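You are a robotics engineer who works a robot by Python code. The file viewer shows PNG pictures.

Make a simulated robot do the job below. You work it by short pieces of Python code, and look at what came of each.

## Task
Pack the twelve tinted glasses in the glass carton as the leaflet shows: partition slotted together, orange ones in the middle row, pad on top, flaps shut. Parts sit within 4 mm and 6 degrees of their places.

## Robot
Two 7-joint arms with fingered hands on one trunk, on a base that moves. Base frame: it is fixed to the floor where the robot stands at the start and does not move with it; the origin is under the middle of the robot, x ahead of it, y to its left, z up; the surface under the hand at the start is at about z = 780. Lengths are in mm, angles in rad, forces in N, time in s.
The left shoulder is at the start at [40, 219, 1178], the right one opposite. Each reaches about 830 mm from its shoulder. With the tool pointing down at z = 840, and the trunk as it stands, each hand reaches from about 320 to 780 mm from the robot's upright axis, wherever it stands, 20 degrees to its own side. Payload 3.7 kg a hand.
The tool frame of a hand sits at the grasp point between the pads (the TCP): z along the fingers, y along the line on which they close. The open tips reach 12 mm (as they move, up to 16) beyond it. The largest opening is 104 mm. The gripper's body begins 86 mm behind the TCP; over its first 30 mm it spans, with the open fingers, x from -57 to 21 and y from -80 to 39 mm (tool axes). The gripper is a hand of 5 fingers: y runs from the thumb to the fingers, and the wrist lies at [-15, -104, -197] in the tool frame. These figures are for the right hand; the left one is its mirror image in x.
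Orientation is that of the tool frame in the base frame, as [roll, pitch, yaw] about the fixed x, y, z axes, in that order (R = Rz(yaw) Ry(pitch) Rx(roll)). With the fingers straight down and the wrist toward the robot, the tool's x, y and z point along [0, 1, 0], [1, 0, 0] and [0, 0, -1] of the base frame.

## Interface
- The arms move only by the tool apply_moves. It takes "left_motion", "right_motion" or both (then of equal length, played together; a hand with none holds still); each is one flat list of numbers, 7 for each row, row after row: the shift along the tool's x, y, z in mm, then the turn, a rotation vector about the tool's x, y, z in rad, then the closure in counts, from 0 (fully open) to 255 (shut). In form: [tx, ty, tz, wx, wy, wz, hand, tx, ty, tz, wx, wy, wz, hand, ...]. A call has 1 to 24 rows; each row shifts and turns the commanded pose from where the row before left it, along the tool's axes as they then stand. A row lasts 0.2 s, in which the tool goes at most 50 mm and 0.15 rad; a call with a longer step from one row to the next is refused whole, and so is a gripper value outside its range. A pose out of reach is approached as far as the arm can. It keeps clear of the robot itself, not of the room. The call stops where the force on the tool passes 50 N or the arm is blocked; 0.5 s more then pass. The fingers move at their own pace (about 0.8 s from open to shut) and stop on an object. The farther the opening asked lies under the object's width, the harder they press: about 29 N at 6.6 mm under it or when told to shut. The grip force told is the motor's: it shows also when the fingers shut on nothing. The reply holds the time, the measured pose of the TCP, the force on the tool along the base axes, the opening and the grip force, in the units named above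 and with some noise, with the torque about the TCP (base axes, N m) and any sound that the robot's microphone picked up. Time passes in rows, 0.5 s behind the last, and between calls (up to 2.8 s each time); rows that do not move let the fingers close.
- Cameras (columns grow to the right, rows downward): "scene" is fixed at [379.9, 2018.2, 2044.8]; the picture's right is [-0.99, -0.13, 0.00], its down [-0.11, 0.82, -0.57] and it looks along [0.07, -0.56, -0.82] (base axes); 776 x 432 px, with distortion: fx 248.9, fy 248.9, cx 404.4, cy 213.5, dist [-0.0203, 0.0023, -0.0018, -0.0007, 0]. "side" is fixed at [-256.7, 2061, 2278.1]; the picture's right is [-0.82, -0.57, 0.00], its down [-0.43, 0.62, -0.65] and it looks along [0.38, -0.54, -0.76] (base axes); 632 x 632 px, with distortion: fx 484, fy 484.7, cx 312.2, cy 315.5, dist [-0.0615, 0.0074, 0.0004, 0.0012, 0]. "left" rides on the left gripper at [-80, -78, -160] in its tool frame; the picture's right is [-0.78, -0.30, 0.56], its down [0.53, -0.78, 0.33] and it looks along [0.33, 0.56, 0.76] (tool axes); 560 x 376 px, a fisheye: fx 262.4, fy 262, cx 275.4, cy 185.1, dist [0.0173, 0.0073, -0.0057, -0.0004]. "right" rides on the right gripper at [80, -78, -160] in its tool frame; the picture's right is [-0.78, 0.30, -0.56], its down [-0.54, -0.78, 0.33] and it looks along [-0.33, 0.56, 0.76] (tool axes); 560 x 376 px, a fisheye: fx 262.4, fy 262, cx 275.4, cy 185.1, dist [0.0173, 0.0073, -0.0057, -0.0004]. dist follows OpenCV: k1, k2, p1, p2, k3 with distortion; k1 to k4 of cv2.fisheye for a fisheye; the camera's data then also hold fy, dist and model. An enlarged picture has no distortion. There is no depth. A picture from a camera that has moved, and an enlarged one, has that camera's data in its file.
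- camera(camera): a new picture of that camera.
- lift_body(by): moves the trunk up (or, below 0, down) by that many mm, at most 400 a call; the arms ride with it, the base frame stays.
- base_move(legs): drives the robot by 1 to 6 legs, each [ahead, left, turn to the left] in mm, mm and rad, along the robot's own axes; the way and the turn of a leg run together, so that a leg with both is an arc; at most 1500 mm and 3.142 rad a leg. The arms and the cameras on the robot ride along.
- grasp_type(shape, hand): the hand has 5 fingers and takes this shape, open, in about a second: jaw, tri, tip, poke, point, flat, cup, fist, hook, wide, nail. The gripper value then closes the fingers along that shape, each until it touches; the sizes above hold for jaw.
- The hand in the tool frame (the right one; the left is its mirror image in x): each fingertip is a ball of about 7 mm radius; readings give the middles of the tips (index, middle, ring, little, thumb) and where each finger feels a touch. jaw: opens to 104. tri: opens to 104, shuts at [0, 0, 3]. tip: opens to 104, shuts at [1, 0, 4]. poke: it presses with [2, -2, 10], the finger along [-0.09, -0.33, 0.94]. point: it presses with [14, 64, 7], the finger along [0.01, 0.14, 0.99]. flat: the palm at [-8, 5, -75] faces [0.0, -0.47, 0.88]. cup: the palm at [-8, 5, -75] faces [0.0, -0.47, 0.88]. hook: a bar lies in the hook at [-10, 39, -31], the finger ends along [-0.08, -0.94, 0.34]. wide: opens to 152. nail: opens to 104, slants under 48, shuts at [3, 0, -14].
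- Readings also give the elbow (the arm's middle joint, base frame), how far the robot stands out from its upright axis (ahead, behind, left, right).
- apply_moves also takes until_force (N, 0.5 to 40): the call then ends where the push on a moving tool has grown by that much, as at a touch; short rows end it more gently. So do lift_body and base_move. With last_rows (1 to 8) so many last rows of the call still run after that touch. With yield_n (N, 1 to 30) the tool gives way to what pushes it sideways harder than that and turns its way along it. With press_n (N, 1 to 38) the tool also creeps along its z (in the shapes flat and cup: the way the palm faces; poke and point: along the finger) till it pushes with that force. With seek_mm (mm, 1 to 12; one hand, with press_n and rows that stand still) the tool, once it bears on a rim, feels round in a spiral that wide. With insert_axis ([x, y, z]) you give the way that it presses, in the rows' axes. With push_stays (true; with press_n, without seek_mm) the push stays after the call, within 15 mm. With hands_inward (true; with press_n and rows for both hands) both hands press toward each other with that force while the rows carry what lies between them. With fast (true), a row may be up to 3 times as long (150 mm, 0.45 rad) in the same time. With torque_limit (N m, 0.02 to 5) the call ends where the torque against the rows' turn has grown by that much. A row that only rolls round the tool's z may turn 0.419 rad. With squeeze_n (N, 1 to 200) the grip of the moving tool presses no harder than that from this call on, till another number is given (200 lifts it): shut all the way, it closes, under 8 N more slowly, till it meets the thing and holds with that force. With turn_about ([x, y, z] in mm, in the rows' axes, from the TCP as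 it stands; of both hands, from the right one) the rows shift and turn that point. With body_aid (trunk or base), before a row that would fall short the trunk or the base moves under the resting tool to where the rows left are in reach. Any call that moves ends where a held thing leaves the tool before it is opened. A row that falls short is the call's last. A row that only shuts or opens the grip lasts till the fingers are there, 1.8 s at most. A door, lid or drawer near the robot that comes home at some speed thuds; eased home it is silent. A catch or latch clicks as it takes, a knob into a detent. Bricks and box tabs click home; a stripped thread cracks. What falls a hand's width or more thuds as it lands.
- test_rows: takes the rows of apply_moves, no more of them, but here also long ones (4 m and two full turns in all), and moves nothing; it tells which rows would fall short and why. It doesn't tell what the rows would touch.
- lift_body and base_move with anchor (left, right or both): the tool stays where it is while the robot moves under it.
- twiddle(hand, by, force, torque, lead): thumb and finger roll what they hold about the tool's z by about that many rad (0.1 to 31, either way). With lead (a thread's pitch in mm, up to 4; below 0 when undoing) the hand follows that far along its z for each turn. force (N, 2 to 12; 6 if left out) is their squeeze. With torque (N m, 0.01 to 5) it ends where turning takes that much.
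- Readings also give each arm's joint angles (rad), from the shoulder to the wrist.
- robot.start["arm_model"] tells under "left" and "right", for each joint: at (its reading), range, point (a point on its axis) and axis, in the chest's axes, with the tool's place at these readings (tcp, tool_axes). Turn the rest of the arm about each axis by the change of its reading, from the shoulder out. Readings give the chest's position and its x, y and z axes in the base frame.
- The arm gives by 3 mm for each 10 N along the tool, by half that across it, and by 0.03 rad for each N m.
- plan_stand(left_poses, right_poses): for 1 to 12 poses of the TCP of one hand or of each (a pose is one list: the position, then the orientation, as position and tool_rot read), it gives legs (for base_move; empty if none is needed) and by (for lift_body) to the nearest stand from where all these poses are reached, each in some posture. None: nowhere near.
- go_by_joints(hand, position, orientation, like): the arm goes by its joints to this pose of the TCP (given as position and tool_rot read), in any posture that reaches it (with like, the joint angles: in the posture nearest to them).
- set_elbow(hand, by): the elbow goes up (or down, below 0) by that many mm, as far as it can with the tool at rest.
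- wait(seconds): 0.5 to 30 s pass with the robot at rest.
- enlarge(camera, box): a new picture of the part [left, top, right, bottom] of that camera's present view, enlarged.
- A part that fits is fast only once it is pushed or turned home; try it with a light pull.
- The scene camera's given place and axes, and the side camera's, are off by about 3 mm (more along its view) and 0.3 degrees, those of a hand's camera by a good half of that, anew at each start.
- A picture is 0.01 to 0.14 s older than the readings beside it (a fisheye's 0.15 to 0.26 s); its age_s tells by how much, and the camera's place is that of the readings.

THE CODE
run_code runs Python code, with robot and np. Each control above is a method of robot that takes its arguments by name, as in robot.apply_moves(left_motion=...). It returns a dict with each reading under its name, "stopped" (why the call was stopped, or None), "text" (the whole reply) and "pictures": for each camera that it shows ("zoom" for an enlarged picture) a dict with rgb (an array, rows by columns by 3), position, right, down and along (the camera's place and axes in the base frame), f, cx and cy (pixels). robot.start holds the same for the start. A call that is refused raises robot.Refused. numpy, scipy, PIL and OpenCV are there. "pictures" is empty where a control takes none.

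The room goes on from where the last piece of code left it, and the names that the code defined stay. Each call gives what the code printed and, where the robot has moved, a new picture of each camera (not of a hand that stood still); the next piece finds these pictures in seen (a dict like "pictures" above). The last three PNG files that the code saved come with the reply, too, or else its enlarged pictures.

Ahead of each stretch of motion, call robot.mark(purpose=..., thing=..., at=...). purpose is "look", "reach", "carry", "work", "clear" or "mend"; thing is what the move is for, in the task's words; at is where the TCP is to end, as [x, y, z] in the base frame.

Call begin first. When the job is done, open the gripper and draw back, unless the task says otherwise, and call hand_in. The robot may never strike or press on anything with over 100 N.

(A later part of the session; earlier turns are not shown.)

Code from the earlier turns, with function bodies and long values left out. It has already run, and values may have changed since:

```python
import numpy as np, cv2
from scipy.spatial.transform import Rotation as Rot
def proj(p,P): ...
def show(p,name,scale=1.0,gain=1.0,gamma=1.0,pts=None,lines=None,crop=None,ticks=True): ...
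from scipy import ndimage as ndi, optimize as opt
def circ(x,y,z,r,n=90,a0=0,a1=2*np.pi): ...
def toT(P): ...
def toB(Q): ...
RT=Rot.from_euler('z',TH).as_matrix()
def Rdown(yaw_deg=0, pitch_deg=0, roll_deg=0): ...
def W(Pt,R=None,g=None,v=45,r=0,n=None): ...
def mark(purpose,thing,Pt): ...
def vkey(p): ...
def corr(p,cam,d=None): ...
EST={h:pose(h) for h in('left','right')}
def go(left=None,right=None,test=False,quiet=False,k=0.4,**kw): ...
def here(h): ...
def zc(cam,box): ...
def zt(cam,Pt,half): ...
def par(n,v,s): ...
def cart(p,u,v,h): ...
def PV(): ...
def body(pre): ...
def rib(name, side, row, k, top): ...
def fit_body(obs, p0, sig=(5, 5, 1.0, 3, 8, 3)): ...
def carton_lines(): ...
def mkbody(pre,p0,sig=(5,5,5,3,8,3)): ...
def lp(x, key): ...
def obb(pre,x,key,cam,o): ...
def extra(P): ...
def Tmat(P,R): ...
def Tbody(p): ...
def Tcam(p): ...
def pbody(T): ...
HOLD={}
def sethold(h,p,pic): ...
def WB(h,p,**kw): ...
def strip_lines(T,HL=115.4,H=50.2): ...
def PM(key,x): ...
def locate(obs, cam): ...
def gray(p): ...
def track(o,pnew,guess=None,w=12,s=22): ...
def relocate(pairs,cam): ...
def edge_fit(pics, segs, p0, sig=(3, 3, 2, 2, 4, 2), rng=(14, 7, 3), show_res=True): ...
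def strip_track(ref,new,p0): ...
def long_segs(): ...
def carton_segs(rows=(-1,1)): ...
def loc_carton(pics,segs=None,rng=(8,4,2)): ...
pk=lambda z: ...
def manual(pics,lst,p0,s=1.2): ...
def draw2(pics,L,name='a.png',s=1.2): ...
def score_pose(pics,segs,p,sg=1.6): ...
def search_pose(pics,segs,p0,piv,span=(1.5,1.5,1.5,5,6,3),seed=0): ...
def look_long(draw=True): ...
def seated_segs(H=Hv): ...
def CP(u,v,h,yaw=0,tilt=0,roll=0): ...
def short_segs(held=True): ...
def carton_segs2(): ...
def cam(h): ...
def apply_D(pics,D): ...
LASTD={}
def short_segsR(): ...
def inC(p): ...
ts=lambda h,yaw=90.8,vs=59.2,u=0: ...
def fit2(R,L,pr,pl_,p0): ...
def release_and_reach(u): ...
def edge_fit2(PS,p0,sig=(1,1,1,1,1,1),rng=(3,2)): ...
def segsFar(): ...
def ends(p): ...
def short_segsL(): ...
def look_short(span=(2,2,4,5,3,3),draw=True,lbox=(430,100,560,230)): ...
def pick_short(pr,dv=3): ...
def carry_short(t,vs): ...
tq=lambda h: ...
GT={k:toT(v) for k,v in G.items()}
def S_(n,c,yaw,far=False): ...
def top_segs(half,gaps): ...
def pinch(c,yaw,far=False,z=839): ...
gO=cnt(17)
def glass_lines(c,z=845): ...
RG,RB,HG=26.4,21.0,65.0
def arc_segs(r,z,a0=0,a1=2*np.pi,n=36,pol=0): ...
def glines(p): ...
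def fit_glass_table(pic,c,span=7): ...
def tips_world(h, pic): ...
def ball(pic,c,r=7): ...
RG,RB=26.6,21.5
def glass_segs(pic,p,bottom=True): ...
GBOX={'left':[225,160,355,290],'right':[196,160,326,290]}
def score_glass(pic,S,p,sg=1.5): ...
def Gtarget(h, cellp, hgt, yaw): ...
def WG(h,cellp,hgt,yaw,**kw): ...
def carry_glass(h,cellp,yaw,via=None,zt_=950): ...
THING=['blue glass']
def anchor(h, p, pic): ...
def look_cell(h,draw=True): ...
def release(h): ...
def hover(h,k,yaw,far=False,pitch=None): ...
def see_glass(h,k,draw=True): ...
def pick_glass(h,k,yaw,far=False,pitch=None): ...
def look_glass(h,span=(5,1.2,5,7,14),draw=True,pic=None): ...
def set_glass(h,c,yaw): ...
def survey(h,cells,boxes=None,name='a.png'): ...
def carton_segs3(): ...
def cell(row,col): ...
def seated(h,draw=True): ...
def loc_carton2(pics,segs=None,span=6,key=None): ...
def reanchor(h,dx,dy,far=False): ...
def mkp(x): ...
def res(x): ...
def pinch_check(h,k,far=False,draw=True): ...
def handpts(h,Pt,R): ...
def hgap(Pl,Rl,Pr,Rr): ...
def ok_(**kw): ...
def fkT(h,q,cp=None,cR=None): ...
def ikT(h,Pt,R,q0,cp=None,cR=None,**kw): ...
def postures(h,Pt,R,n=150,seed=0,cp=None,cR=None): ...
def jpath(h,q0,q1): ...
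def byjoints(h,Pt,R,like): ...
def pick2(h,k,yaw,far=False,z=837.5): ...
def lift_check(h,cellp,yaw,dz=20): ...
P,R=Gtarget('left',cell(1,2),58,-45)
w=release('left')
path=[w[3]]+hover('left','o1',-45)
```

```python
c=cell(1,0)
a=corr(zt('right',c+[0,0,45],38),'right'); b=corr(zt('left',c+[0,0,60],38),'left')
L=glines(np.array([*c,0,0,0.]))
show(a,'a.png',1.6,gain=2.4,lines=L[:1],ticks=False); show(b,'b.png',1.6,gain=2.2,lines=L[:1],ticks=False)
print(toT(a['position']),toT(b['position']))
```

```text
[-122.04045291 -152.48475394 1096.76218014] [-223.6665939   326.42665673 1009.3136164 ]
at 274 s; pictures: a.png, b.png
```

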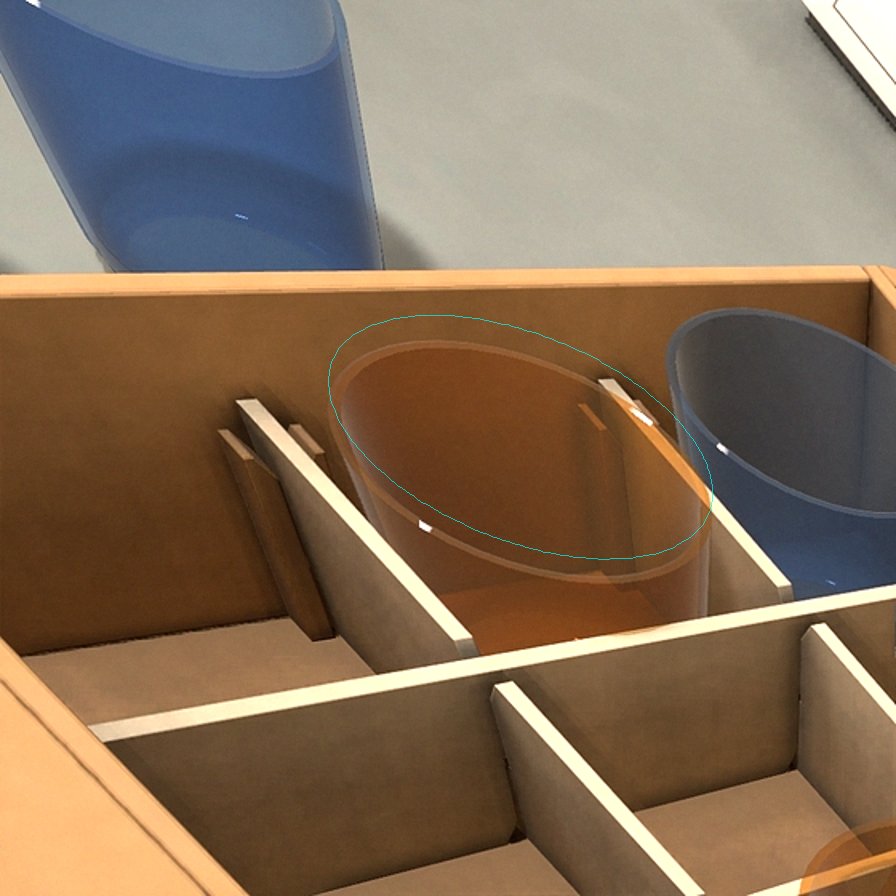

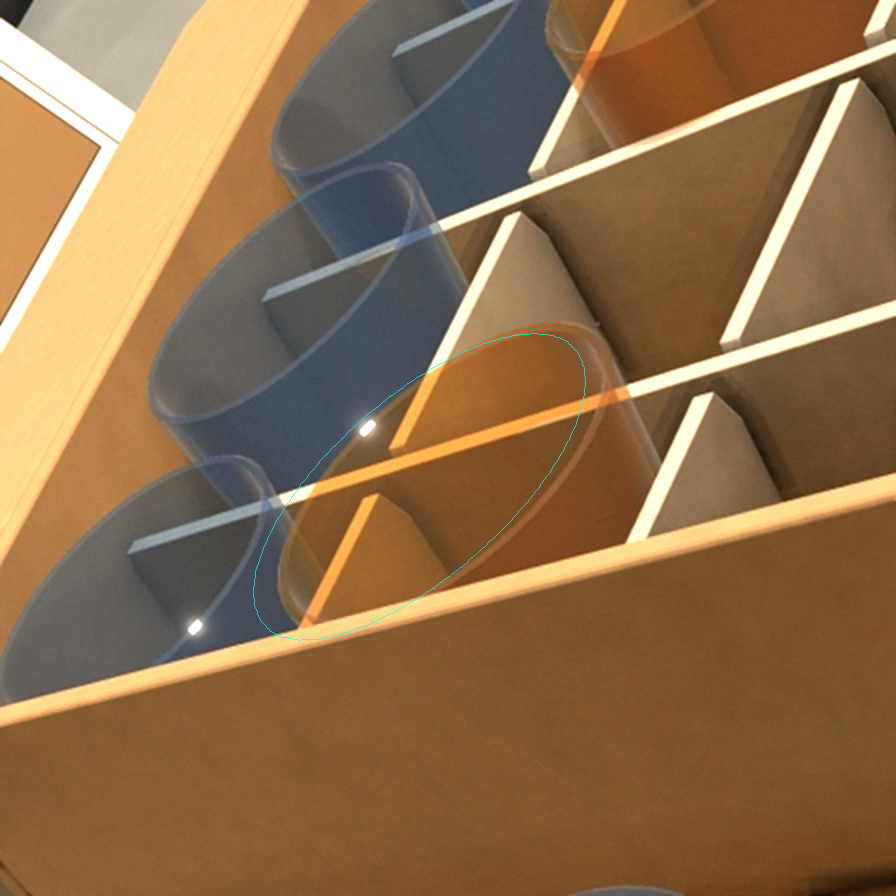

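```python
print(PV())
```

```text
{'c_u': 3.3, 'c_v': 0.1, 'c_z': 784.0, 'c_yaw': 0.3, 'c_a': np.float64(86.7208936075158), 'c_b': np.float64(116.67010644983547), 'c_H': np.float64(68.29966424992737), 'c_g': np.float64(29.42415132826238), 'c_rd': np.float64(6.293095897046992), 'c_r1': np.float64(2.0282820279213585), 'c_r2': np.float64(5.951045232048793), 'c_rh': np.float64(43.70415585565683), 'c_r3': np.float64(4.386833438127351), 's_HL': np.float64(115.37513789274199), 's_H': np.float64(50.17356374684712), 's_p': np.float64(58.743694201036085), 's_f': np.float64(5.017707488550683), 's_d': np.float64(24.377077255877097), 's_HS': np.float64(85.5), 'h1_u': np.float64(24.35677743748191), 'h1_v': np.float64(1.576557293669078), 'h1_z': np.float64(859.1319072297945), 'h1_yaw': np.float64(-1.5752585166400328), 'h1_tilt': np.float64(6.343557580957887), 'h1_roll': np.float64(-0.4867469058973731), 'r1_u': np.float64(97.36137085668918), 'r1_v': np.float64(-283.9332060722412), 'r1_z': np.float64(789.0399377955122), 'r1_yaw': np.float64(0.2248042940713856), 'r1_tilt': np.float64(-0.04994679942253093), 'r1_roll': np.float64(-0.0538339883871841)}
at 274 s; pictures: none, as the robot has not moved
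```

```python
def reg(h,key=None):
    ref=robot.camera(camera=h)['pictures'][h]; c=proj(ref,toB(np.array([cart(PV(),u,v,60) for u in(-87,87) for v in(-117,117)])))
    x0,y0=np.maximum(c.min(0)-8,0); x1,y1=np.minimum(c.max(0)+8,[560,376])
    boxes=[[x0,y0,x1,(y0+y1)/2+15],[x0,(y0+y1)/2-15,x1,y1]] if y1-y0>x1-x0 else [[x0,y0,(x0+x1)/2+15,y1],[(x0+x1)/2-15,y0,x1,y1]]
    return boxes
def rimfit(views,rc,free_z=True):
    c=cell(*rc); p0=np.array([*c,0,0,0.]); Ss=[arc_segs(RG,HG-.3)+arc_segs(RG-1.8,HG-.3) for _ in views]
    f=lambda x:-sum(score_glass(z,S,p0+np.array([x[0],x[1],x[2] if free_z else 0,0,0,0]),1.3) for z,S in zip(views,Ss))
    s=opt.differential_evolution(f,[(-7,7)]*2+[(-4,4)],popsize=20,maxiter=40,seed=0,polish=False)
    p=p0+np.array([*s.x[:2],s.x[2] if free_z else 0,0,0,0]); return inC(p)[:3]-[(1-rc[0])*58.7,(1.5-rc[1])*58.75,0],round(-s.fun),p
rcs=[(0,0),(0,1),(0,2),(0,3),(1,0),(1,2),(1,3)]
V={}
for h in('left','right'):
    B=reg(h); pics=[zc(h,b) for b in B]; n=len(pics)
    ex=[zt(h,cell(*rc)+[0,0,62],30) for rc in rcs]
    R0=loc_carton2(pics,carton_segs3(),span=5,key=h); q=np.array(CP(0,0,0))+LASTD[h]
    V[h]=apply_D(ex,Tbody(CP(0,0,0))@np.linalg.inv(Tbody(q)))
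for i,rc in enumerate(rcs):
    d,sc,p=rimfit([V['left'][i],V['right'][i]],rc); print(rc,d.round(1),sc)
    if rc==(1,0): draw2([V['left'][i],V['right'][i]],glines(p)[:1]+[toB(np.array([cart(PV(),*a),cart(PV(),*b)])) for a,b,_ in carton_segs3()],'a.png',s=1.2)
```

```text
carton seen off by [ 0.49  0.97 -0.04 -0.21 -0.04 -0.03] score 609
carton seen off by [-0.05  0.28 -0.37  0.06  0.   -0.  ] score 886
(0, 0) [ 0.2  3.2 -3. ] 100
(0, 1) [ 2.2 -1.9 -2.9] 100
(0, 2) [ 4.1  0.5 -2.8] 101
(0, 3) [ 1.7  0.2 -2.8] 94
(1, 0) [-1.1 -2.3 -2.3] 97
(1, 2) [ 2.   4.2 -3. ] 93
(1, 3) [ 2.4  1.2 -2.9] 88
at 274 s; pictures: a.png
```

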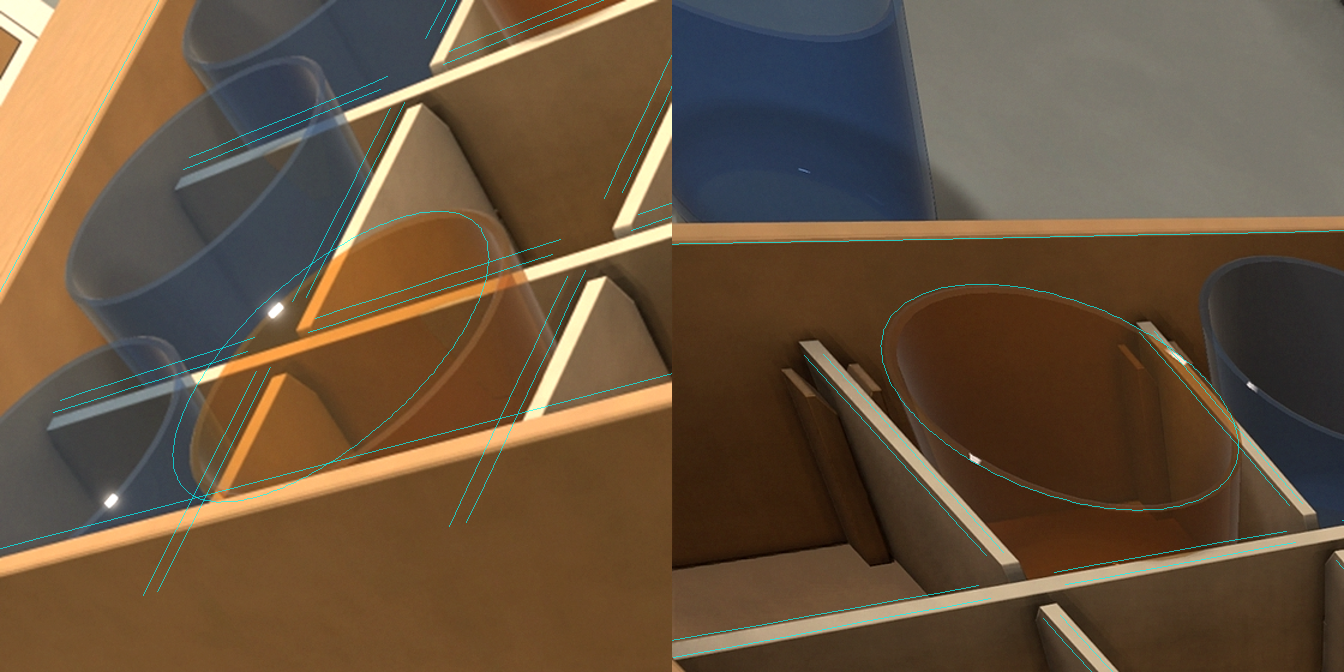

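```python
def twoview(rcs,hs=('left','right'),free_z=True,drawrc=None):
    V={}
    for h in hs:
        B=reg(h); pics=[zc(h,b) for b in B]
        ex=[corr(zt(h,cell(*rc)+[0,0,62],30),h) for rc in rcs]
        R0=loc_carton2(pics,carton_segs3(),span=5,key=h); q=np.array(CP(0,0,0))+LASTD[h]
        V[h]=apply_D(ex,Tbody(CP(0,0,0))@np.linalg.inv(Tbody(q)))
    for i,rc in enumerate(rcs):
        d,sc,p=rimfit([V[h][i] for h in hs],rc,free_z); print(rc,d.round(1),sc)
        if rc==drawrc: draw2([V[h][i] for h in hs],glines(p)[:1]+[toB(np.array([cart(PV(),*a),cart(PV(),*b)])) for a,b,_ in carton_segs3()],'a.png',s=1.2)
    return V
V=twoview(rcs,drawrc=(1,0))
```

```text
carton seen off by [ 0.48  1.   -0.03 -0.22 -0.04 -0.03] score 610
carton seen off by [-0.06  0.28 -0.33  0.06  0.   -0.  ] score 886
(0, 0) [-2.3  1.1 -0.8] 123
(0, 1) [-0.2 -3.3 -0.6] 124
(0, 2) [ 1.7 -0.6 -0.3] 123
(0, 3) [-0.8 -0.4 -0.2] 118
(1, 0) [-2.6 -3.6 -1. ] 123
(1, 2) [-0.2  3.1 -0.5] 121
(1, 3) [ 0.   0.4 -0.2] 115
at 274 s; pictures: a.png
```

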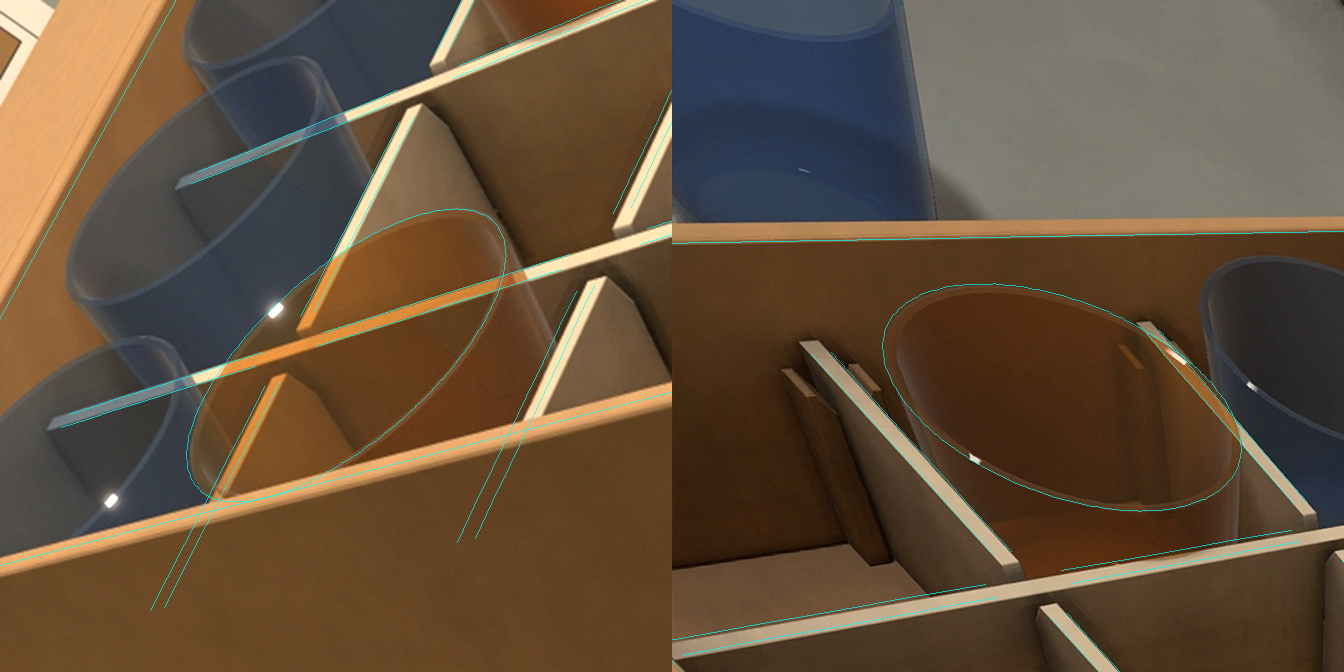

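```python
ok=pick2('left','o1',-45,z=839); print(ok)
if ok: lift_check('left',cell(1,1),-45)
```

```text
touch [[-0.9, 1.9, 2.4], None, None, None, [-0.4, -1.1, 1.9]] gap 7.7 grip 9.6 tips [-1.5, 6.2, 3.2] [-0.2, -7.7, 0.7]
at pinch [-3.5 -2.1] 104
True
touch [[-2.0, 2.2, 1.8], None, None, None, [-0.4, -0.9, 3.0]] gap 6.5 tips [-1.5, 6.2, 3.2] [-1.4, -6.8, 2.1]
glass [-86.  295.9 798.7] tilt 3.9 | since pick [ 1.4 -0.  -0.2  2.  -3.3] score 112
rim over TCP 5.6
at 279 s; pictures: scene, left, side, a.png
```

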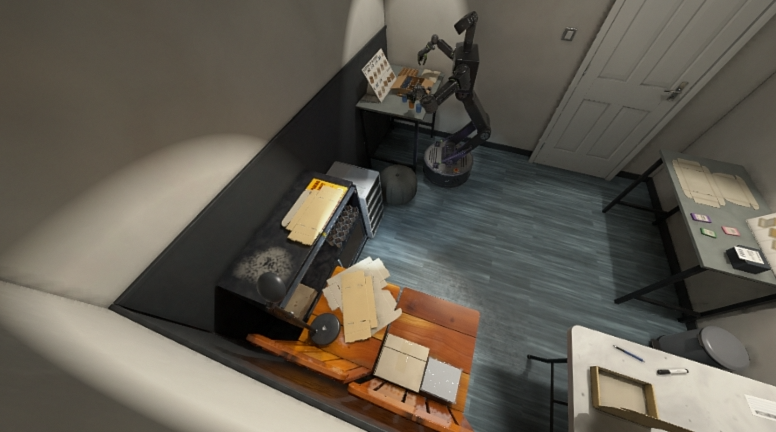

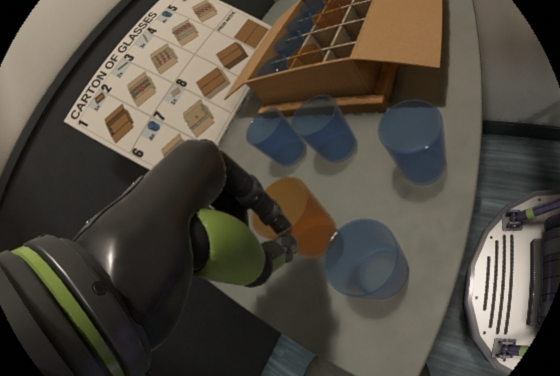

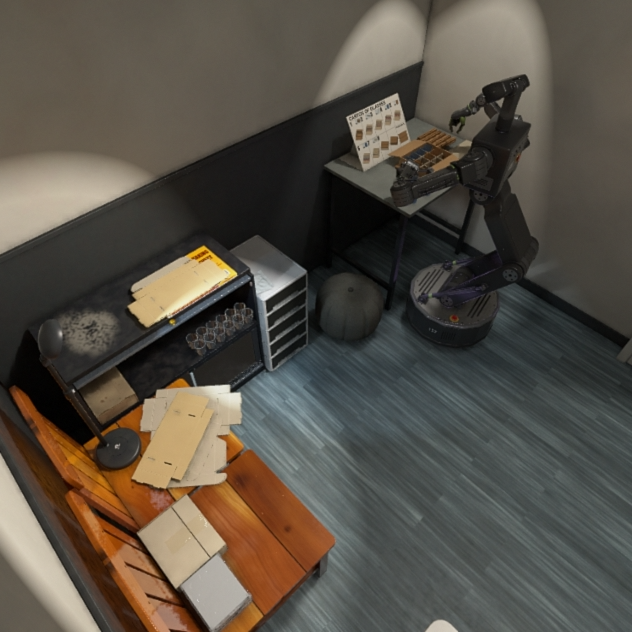

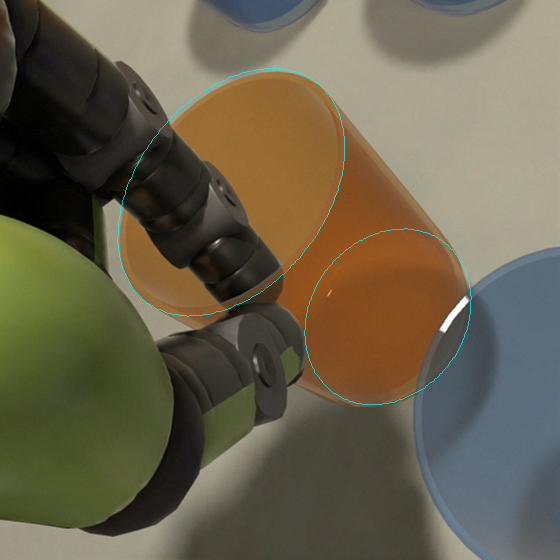

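```python
def bestyaw(h,diag,far=False):
    # yaw at which the outer fingertip lies on the cell's diagonal
    P,R=Gtarget(h,np.array([0,0,784.]),0,diag); tip=toT(toB(P)+R@np.array([-1.2 if h=='left' else 0.8,6 if far else -6.5,2.5]))
    a=np.degrees(np.arctan2(tip[1],tip[0])) if far else np.degrees(np.arctan2(-tip[1],-tip[0])); return diag+float(np.clip(diag-a,-10,10))
yw=bestyaw('left',-45); print(yw)
C11=cell(1,1)+[0.6,-1.3,0]
r=carry_glass('left',C11,yw,zt_=945)
look_cell('left'); yw=bestyaw('left',-45); print(yw)
```

```text
-35.0
stopped: None | t 282.3 | base [164.2, 15.6, -0.0] chest [165.4, 9.5, 1175.7]
   left_mean force [-0.08, -0.5, -0.99]
   left_touch [[-1.7, 1.7, 4.1], None, None, None, [-1.5, -2.2, 4.5]]
   right_mean force [-0.09, 0.13, 0.27]
  left: T [-13.3  48.1 901.5] ypr [-34.83  12.23  -1.64] F [0.8, -0.4, -0.4] gap 2.0 grip 10.0 elbow [-179.  438. 1065.] q [ 1.22  0.   -1.55  1.65  0.54 -1.04  1.01]
   est left [-12.3  48.  901.4] [-34.81  12.21  -1.82]
carton seen off by [-0.35  2.08  0.61 -0.08 -0.01 -0.02] score 655
glass [ -2.8  36.5 832.8] tilt 11.0 | since pick [  2.3  -0.4  -4.5   6.3 -13.1] score 84
in carton: base [-5.9 36.4 48.8] rim [  0.4  25.8 112.7]
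-35.0
at 282 s; pictures: scene, left, side, a.png
```

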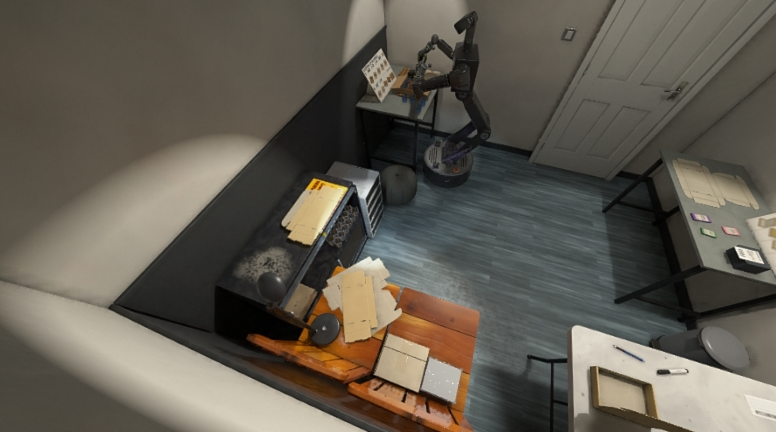

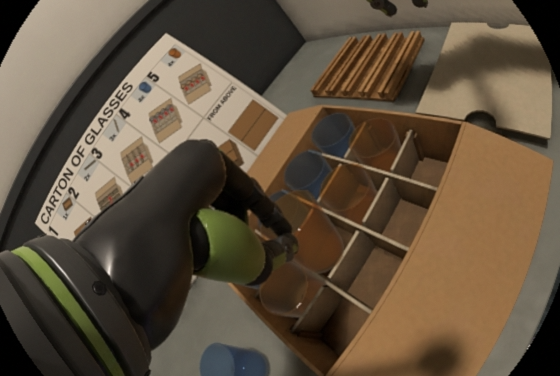

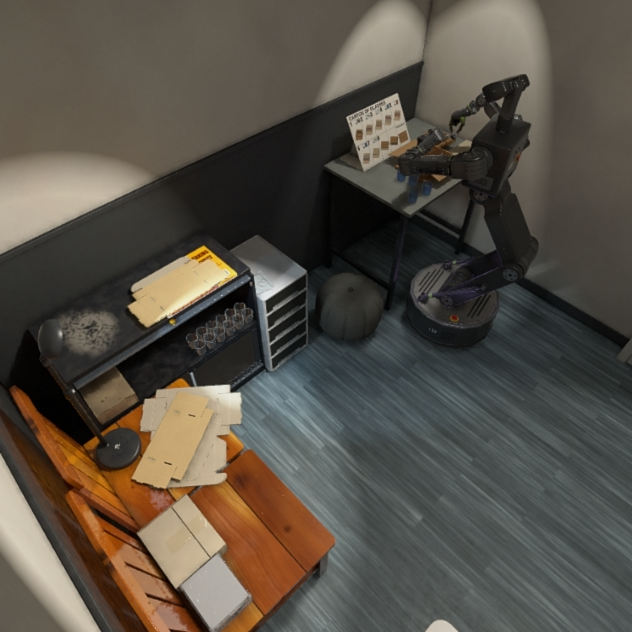

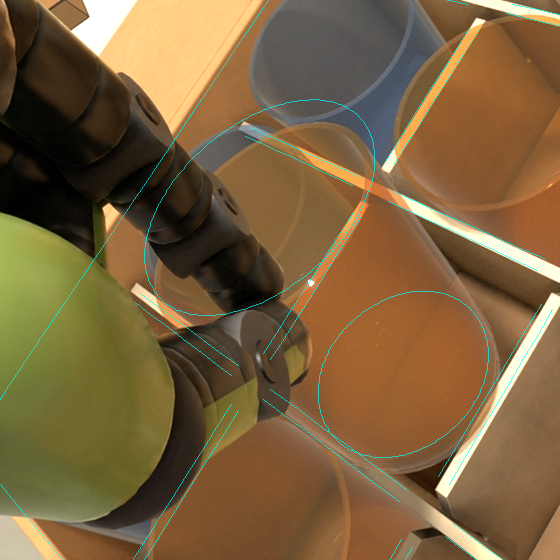

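```python
h='left'; raw=zc(h,GBOX[h]); boxes=[[300,120,470,290],[260,220,420,376]]
Rr=loc_carton2([raw]+[zc(h,b) for b in boxes],carton_segs3(),span=5,key=h); z=Rr[0]
T0=Tcam(z)@HOLD['leftc']
rim=np.array([[320,124],[355,135],[372,175],[350,235],[158,275],[172,308],[250,143]],float)
base=np.array([[500,370],[491,420],[450,460],[400,473],[360,464]],float)
def res(x):
    T=mkp(x); out=[]
    for pts,(hh,rr) in((rim,(HG,RG)),(base,(1,RB))):
        uv=proj(z,circ(0,0,hh,rr,720)@T[:3,:3].T+T[:3,3]); out+=[np.linalg.norm(uv-p,axis=1).min() for p in pts]
    return np.array(out)
s=min((opt.minimize(lambda x:(res(x)**2).sum(),np.random.RandomState(i).randn(5)*3,method='Powell') for i in range(5)),key=lambda s:s.fun); print(s.x.round(1),s.fun)
p=pbody(mkp(s.x)); S=glass_segs(z,p)
s2=opt.minimize(lambda x:-score_glass(z,S,pbody(mkp(x))),s.x,method='Nelder-Mead'); print(s2.x.round(1),s2.fun)
T=mkp(s2.x); p=pbody(T); Tc=np.linalg.inv(Tbody(CP(0,0,0)))@T
print('base',Tc[:3,3].round(1),'rim',(Tc@[0,0,HG,1])[:3].round(1),'TCP in glass',(np.linalg.inv(T)@Tmat(*EST['left'])@np.array([0,0,3,1])).round(1))
show(z,'a.png',1.6,gain=1.8,lines=glines(p),ticks=False)
b=corr(zt('right',cell(1,1)+[0,0,85],50),'right'); show(b,'b.png',1.4,gain=2.2,lines=glines(p),ticks=False)
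```

```text
carton seen off by [-0.34  2.06  0.6  -0.09 -0.01 -0.02] score 655
[ 0.2 -0.6 -8.2 -2.8 -4.5] 68.40713223602147
[ 0.6 -0.  -7.6 -3.  -4. ] -109.58918762207031
base [-7.  37.2 41.4] rim [  5.   26.9 104.4] TCP in glass [ -6.1 -29.6  67.8   1. ]
at 282 s; pictures: a.png, b.png
```

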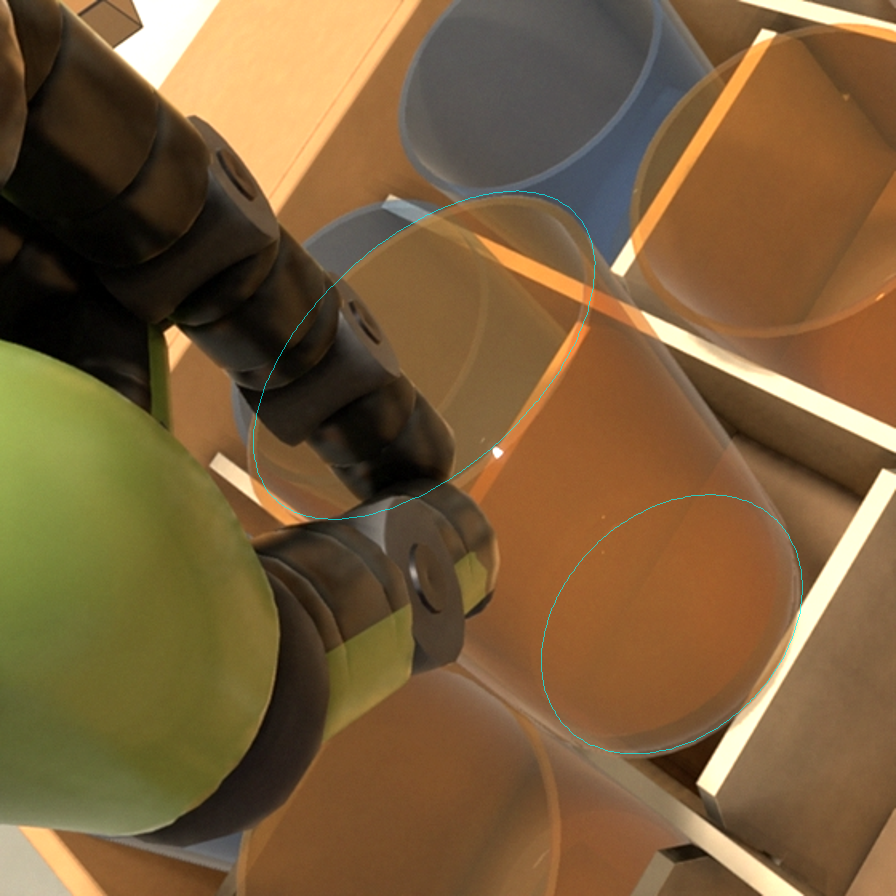

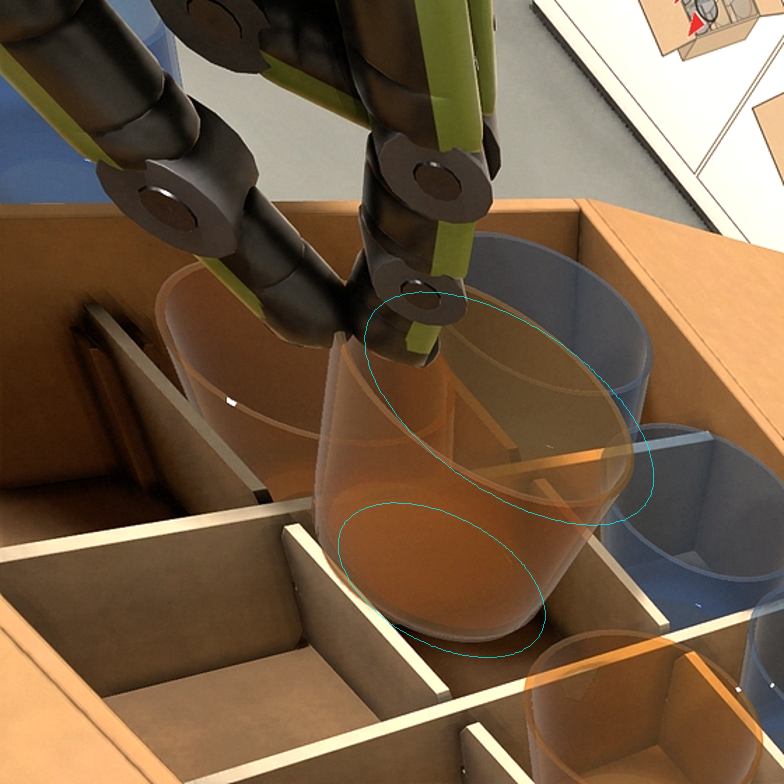

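```python
def regview(h,pics):
    B=reg(h); loc_carton2([zc(h,b) for b in B],carton_segs3(),span=5,key=h); q=np.array(CP(0,0,0))+LASTD[h]
    return apply_D(pics,Tbody(CP(0,0,0))@np.linalg.inv(Tbody(q)))
zr=regview('right',[b])[0]
Ta=T.copy(); mk2=lambda x:Ta@Tmat(x[:3],Rot.from_euler('YX',x[3:5],degrees=True).as_matrix())
S1=glass_segs(z,p); S2=glass_segs(zr,p)
f=lambda x:-score_glass(z,S1,pbody(mk2(x)))-score_glass(zr,S2,pbody(mk2(x)))
s3=opt.differential_evolution(f,[(-7,7),(-7,7),(-3,9),(-6,6),(-6,6)],popsize=20,maxiter=60,seed=0,polish=False); s3=opt.minimize(f,s3.x,method='Nelder-Mead'); print(s3.x.round(1),s3.fun)
T=mk2(s3.x); p=pbody(T); Tc=np.linalg.inv(Tbody(CP(0,0,0)))@T
print('base',Tc[:3,3].round(1),'rim',(Tc@[0,0,HG,1])[:3].round(1),'TCP in glass',(np.linalg.inv(T)@Tmat(*EST['left'])@np.array([0,0,3,1])).round(1), 'TCP',here('left'))
draw2([z,zr],glines(p),'a.png',s=1.3)
```

```text
carton seen off by [-0.42  0.41  0.48 -0.18  0.01 -0.01] score 778
[ 1.9 -4.3  2.8 -1.   0.5] -228.81101989746094
base [-11.   37.5  45.1] rim [  1.1  28.4 108.3] TCP in glass [ -6.9 -24.8  65.3   1. ] TCP [-12.34845972  48.03064252 901.41202941]
at 282 s; pictures: a.png
```

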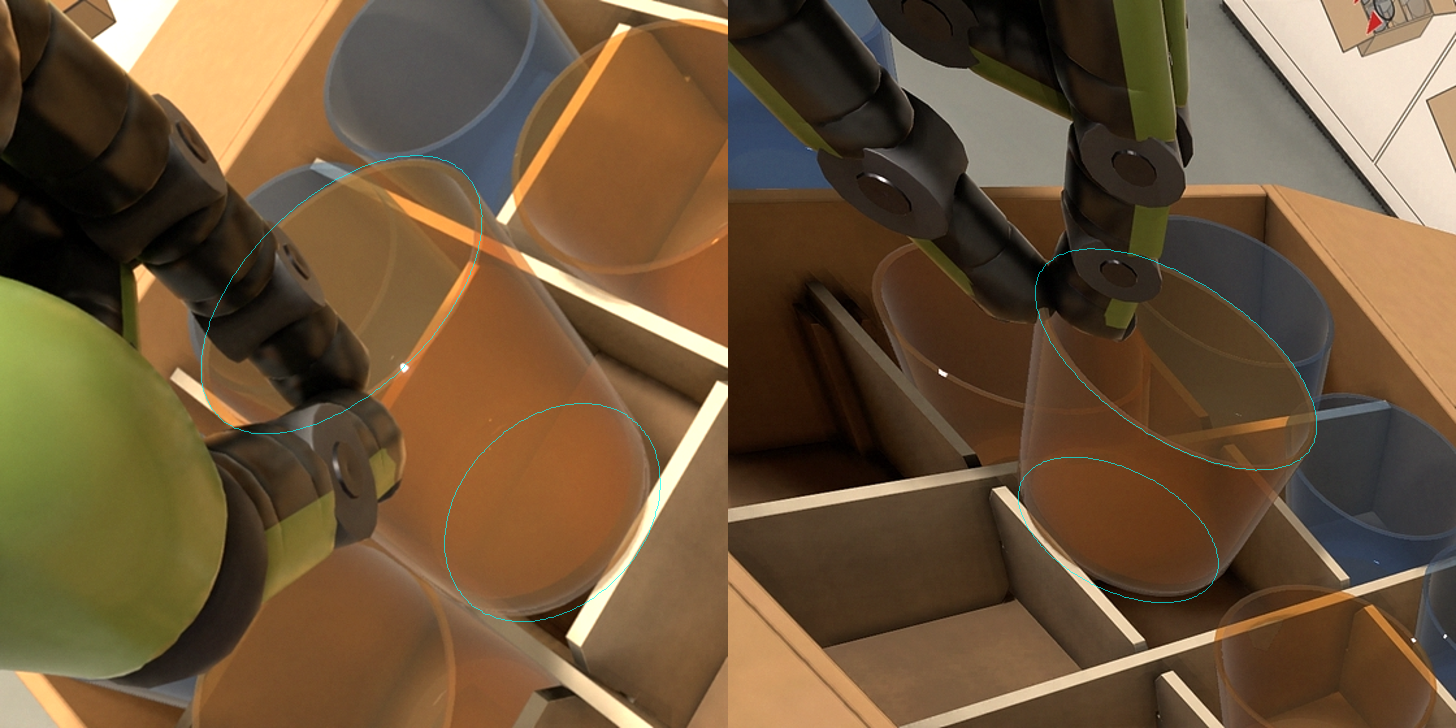

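```python
t=here('left'); mark('mend',THING[0],[t[0],t[1],852])
r=go(left=[W(t+[5,-4,-4],Rdown(-35,13,-1.8),v=3),W(t+[4.5,-3.5,-22],Rdown(-35,17,-1),v=4.5),W(t+[2,-1.5,-40],Rdown(-35,20,0),v=4),W(t+[0.5,-0.5,-50],v=2.2),W(t+[0.5,-0.5,-50],n=2)],until_force=2.2)
def glass2(rc,x0,span=(8,8,8,10,10),draw=True,hs=('left','right')):
    c=cell(*rc); Vs=[]
    for h in hs:
        if h=='left' and np.linalg.norm(here(h)[:2]-c[:2])<60:
            Vs.append(loc_carton2([zc(h,GBOX[h])]+[zc(h,b) for b in [[300,120,470,290],[260,220,420,376]]],carton_segs3(),span=5,key=h)[0])
        elif h=='right' and np.linalg.norm(here(h)[:2]-c[:2])<60:
            Vs.append(loc_carton2([zc(h,GBOX[h])]+[zc(h,b) for b in [[81,120,251,290],[131,220,291,376]]],carton_segs3(),span=5,key=h)[0])
        else: Vs.append(regview(h,[corr(zt(h,c+[0,0,55+x0[2]],42),h)])[0])
    Tr=Tmat(toB(c+np.array(x0)+[0,0,HG]),RT); mk=lambda x:Tr@Tmat(x[:3],Rot.from_euler('YX',x[3:5],degrees=True).as_matrix())@Tmat([0,0,-HG],np.eye(3))
    Ss=[glass_segs(v,pbody(mk(np.zeros(5))),bottom=False) for v in Vs]
    f=lambda x:-sum(score_glass(v,S,pbody(mk(x)),1.3) for v,S in zip(Vs,Ss))
    s=opt.differential_evolution(f,[(-a,a) for a in span],popsize=20,maxiter=70,seed=0,polish=False); s=opt.minimize(f,s.x,method='Nelder-Mead')
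    T=mk(s.x); Tc=np.linalg.inv(Tbody(CP(0,0,0)))@T; nom=np.array([(1-rc[0])*58.7,(1.5-rc[1])*58.9,0])
    print(rc,'base',(Tc[:3,3]-nom).round(1),'rim',((Tc@[0,0,HG,1])[:3]-nom).round(1),'score',round(-s.fun))
    if draw: draw2(Vs,glines(pbody(T)),'a.png',s=1.2)
    return T
T=glass2((1,1),[0,0,2])
```

```text
stopped: stopped in row 7 (left hand): the held thing left the tool; the commanded pose is now the measured one | t 284.1 | base [164.2, 15.6, -0.0] chest [166.2, 9.7, 1177.0]
  left: T [ -9.4  43.9 891. ] ypr [-34.9   14.35  -1.6 ] F [-0.3, -0.1, 0.4] gap 0.2 grip 10.1 elbow [-183.  433. 1060.] q [ 1.19 -0.   -1.58  1.62  0.47 -1.    1.04]
   est left [ -9.4  43.9 891. ] [-34.9   14.35  -1.6 ]
carton seen off by [-3.13  3.89  3.36 -0.13 -0.02  0.01] score 605
carton seen off by [-0.62  0.15  1.56 -0.17  0.   -0.01] score 806
(1, 1) base [-5.1  2.7 -0.8] rim [-4.1  2.5 64.2] score 119
at 284 s; pictures: scene, left, side, a.png
```

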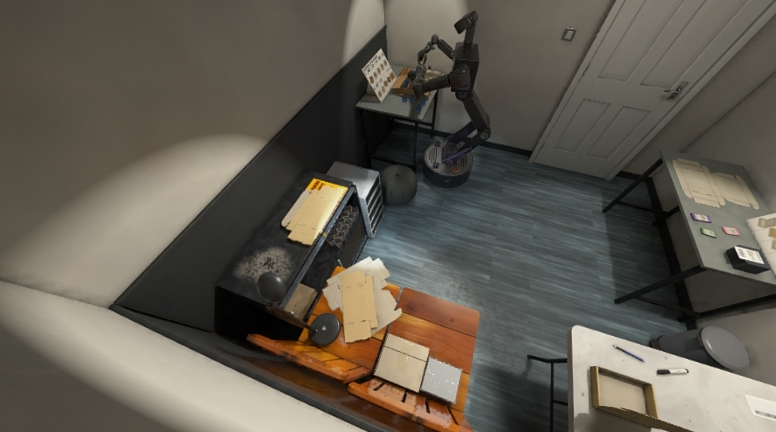

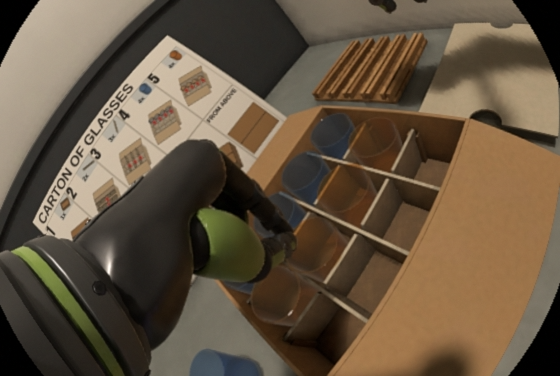

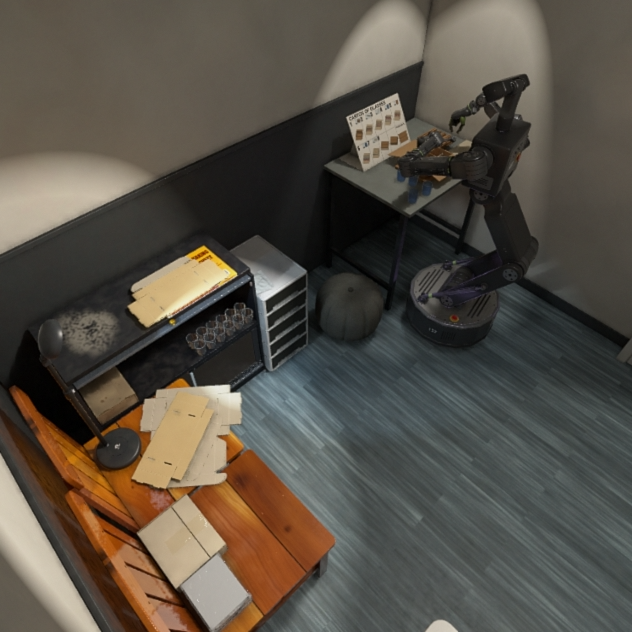

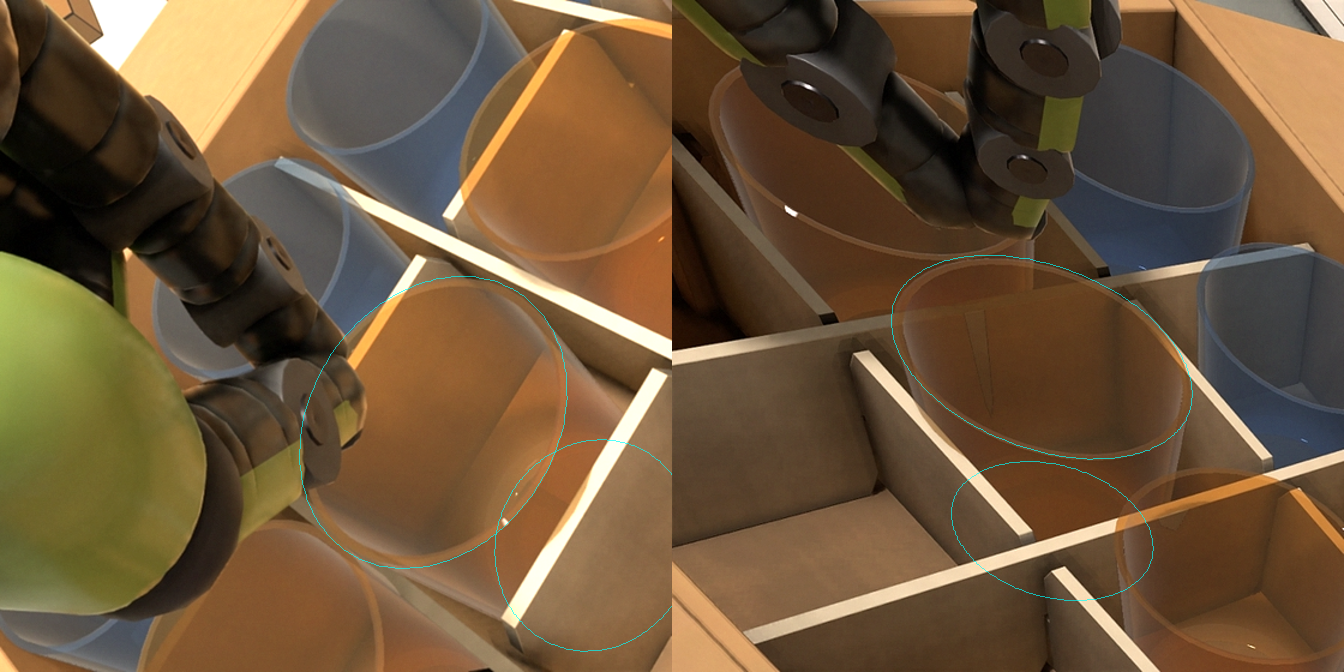

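```python
print({k:v for k,v in r.items() if 'sound' in k or 'heard' in k}); print([l for l in r['text'].split('\n') if not l.startswith(('left','right'))])
V=twoview([(0,1),(0,2),(1,0),(1,1),(1,2)],drawrc=(1,1))
```

```text
{}
['clock: 284.1', 'trunk travel left (down, up): [-414.0, 57.0]', 'robot x, y, heading: [164.2, 15.6, -0.0]', 'stands out: [475.0, 334.0, 270.0, 547.0]', 'chest position: [166.2, 9.7, 1177.0]', 'chest axes: [[1.0, 0.0008, -0.0013], [-0.0008, 1.0, 0.0026], [0.0013, -0.0026, 1.0]]', 'stopped in row 7 (left hand): the held thing left the tool; the commanded pose is now the measured one']
carton seen off by [-1.01  3.59  1.04 -0.58 -0.01 -0.01] score 735
carton seen off by [-0.56  0.18  1.49 -0.17 -0.   -0.01] score 807
(0, 1) [-0.7 -4.1 -1. ] 122
(0, 2) [ 1.3 -1.1 -0.7] 125
(1, 0) [-2.9 -3.1 -1.3] 101
(1, 1) [-4.4  2.5 -0.9] 105
(1, 2) [-0.4  2.3 -0.8] 119
at 284 s; pictures: a.png
```

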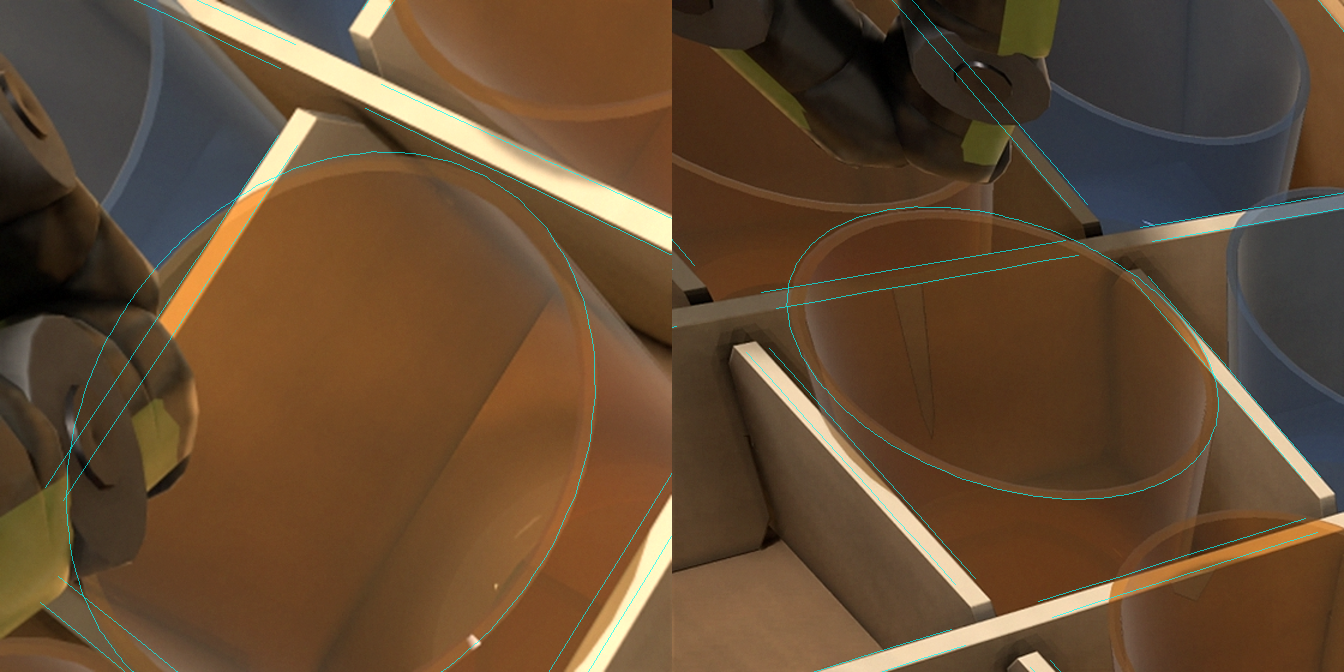

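```python
def Tcart(u,v,h): return np.array(cart(PV(),u,v,h))
def nom(rc): return np.array([(1-rc[0])*58.7,(1.5-rc[1])*58.9])
def tipT(h,r,i): return toT(EST[h][0]+EST[h][1]@np.array(r[h+'_fingertips'][i]))
R=Rdown(-38,2); d=np.array([np.cos(np.radians(-38)),np.sin(np.radians(-38)),0])
g=Tcart(*(nom((1,1))+[-4.3,2.5]),0)
tp=g-d*(26+7+3.5-15.3); tp[2]=845
mark('mend',THING[0],tp+d*8)
r=go(left=[W(tp+[0,0,30],R,gO,n=3),W(tp+[0,0,14],n=2),W(tp+[0,0,14],n=2)])
print(r['left_fingertips'])
tt=tipT('left',r,4); print('thumb rel glass',(tt-g).round(1),np.linalg.norm((tt-g)[:2]))
z=loc_carton2([zc('left',GBOX['left'])]+[zc('left',b) for b in [[300,120,470,290],[260,220,420,376]]],carton_segs3(),span=5,key='left')[0]
zr=regview('right',[corr(zt('right',g+[-10,10,70],42),'right')])[0]
draw2([z,zr],glines(np.array([*g,0,0,0.]))[:1]+[toB(np.array([tt,tt-[0,0,14]]))],'a.png',s=1.2)
```

```text
stopped: None | t 285.7 | base [164.2, 15.6, -0.0] chest [166.2, 9.6, 1177.0]
   left_mean force [0.15, -0.23, 0.02]
   right_mean force [0.12, -0.05, -0.19]
  left: T [-16.4  44.7 859.4] ypr [-38.04   2.21  -0.06] F [-0.3, -0.5, -0.1] gap 18.6 grip 0.2 elbow [-178.  411. 1069.] q [ 1.23 -0.09 -1.61  1.47  0.74 -1.03  0.85]
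   est left [-17.3  44.9 859.2] [-3.802e+01  2.080e+00 -2.000e-02]
[[-1.4, 16.9, 3.1], [8.3, -4.0, -47.5], [24.9, -7.1, -54.6], [37.1, -7.6, -61.7], [-0.3, -16.8, 2.7]]
thumb rel glass [-29.5  23.   71.9] 37.343432430998384
carton seen off by [-0.96  1.43  1.8  -0.55  0.   -0.  ] score 397
carton seen off by [-0.49  0.42  1.52 -0.24 -0.   -0.01] score 746
at 286 s; pictures: scene, left, side, a.png
```

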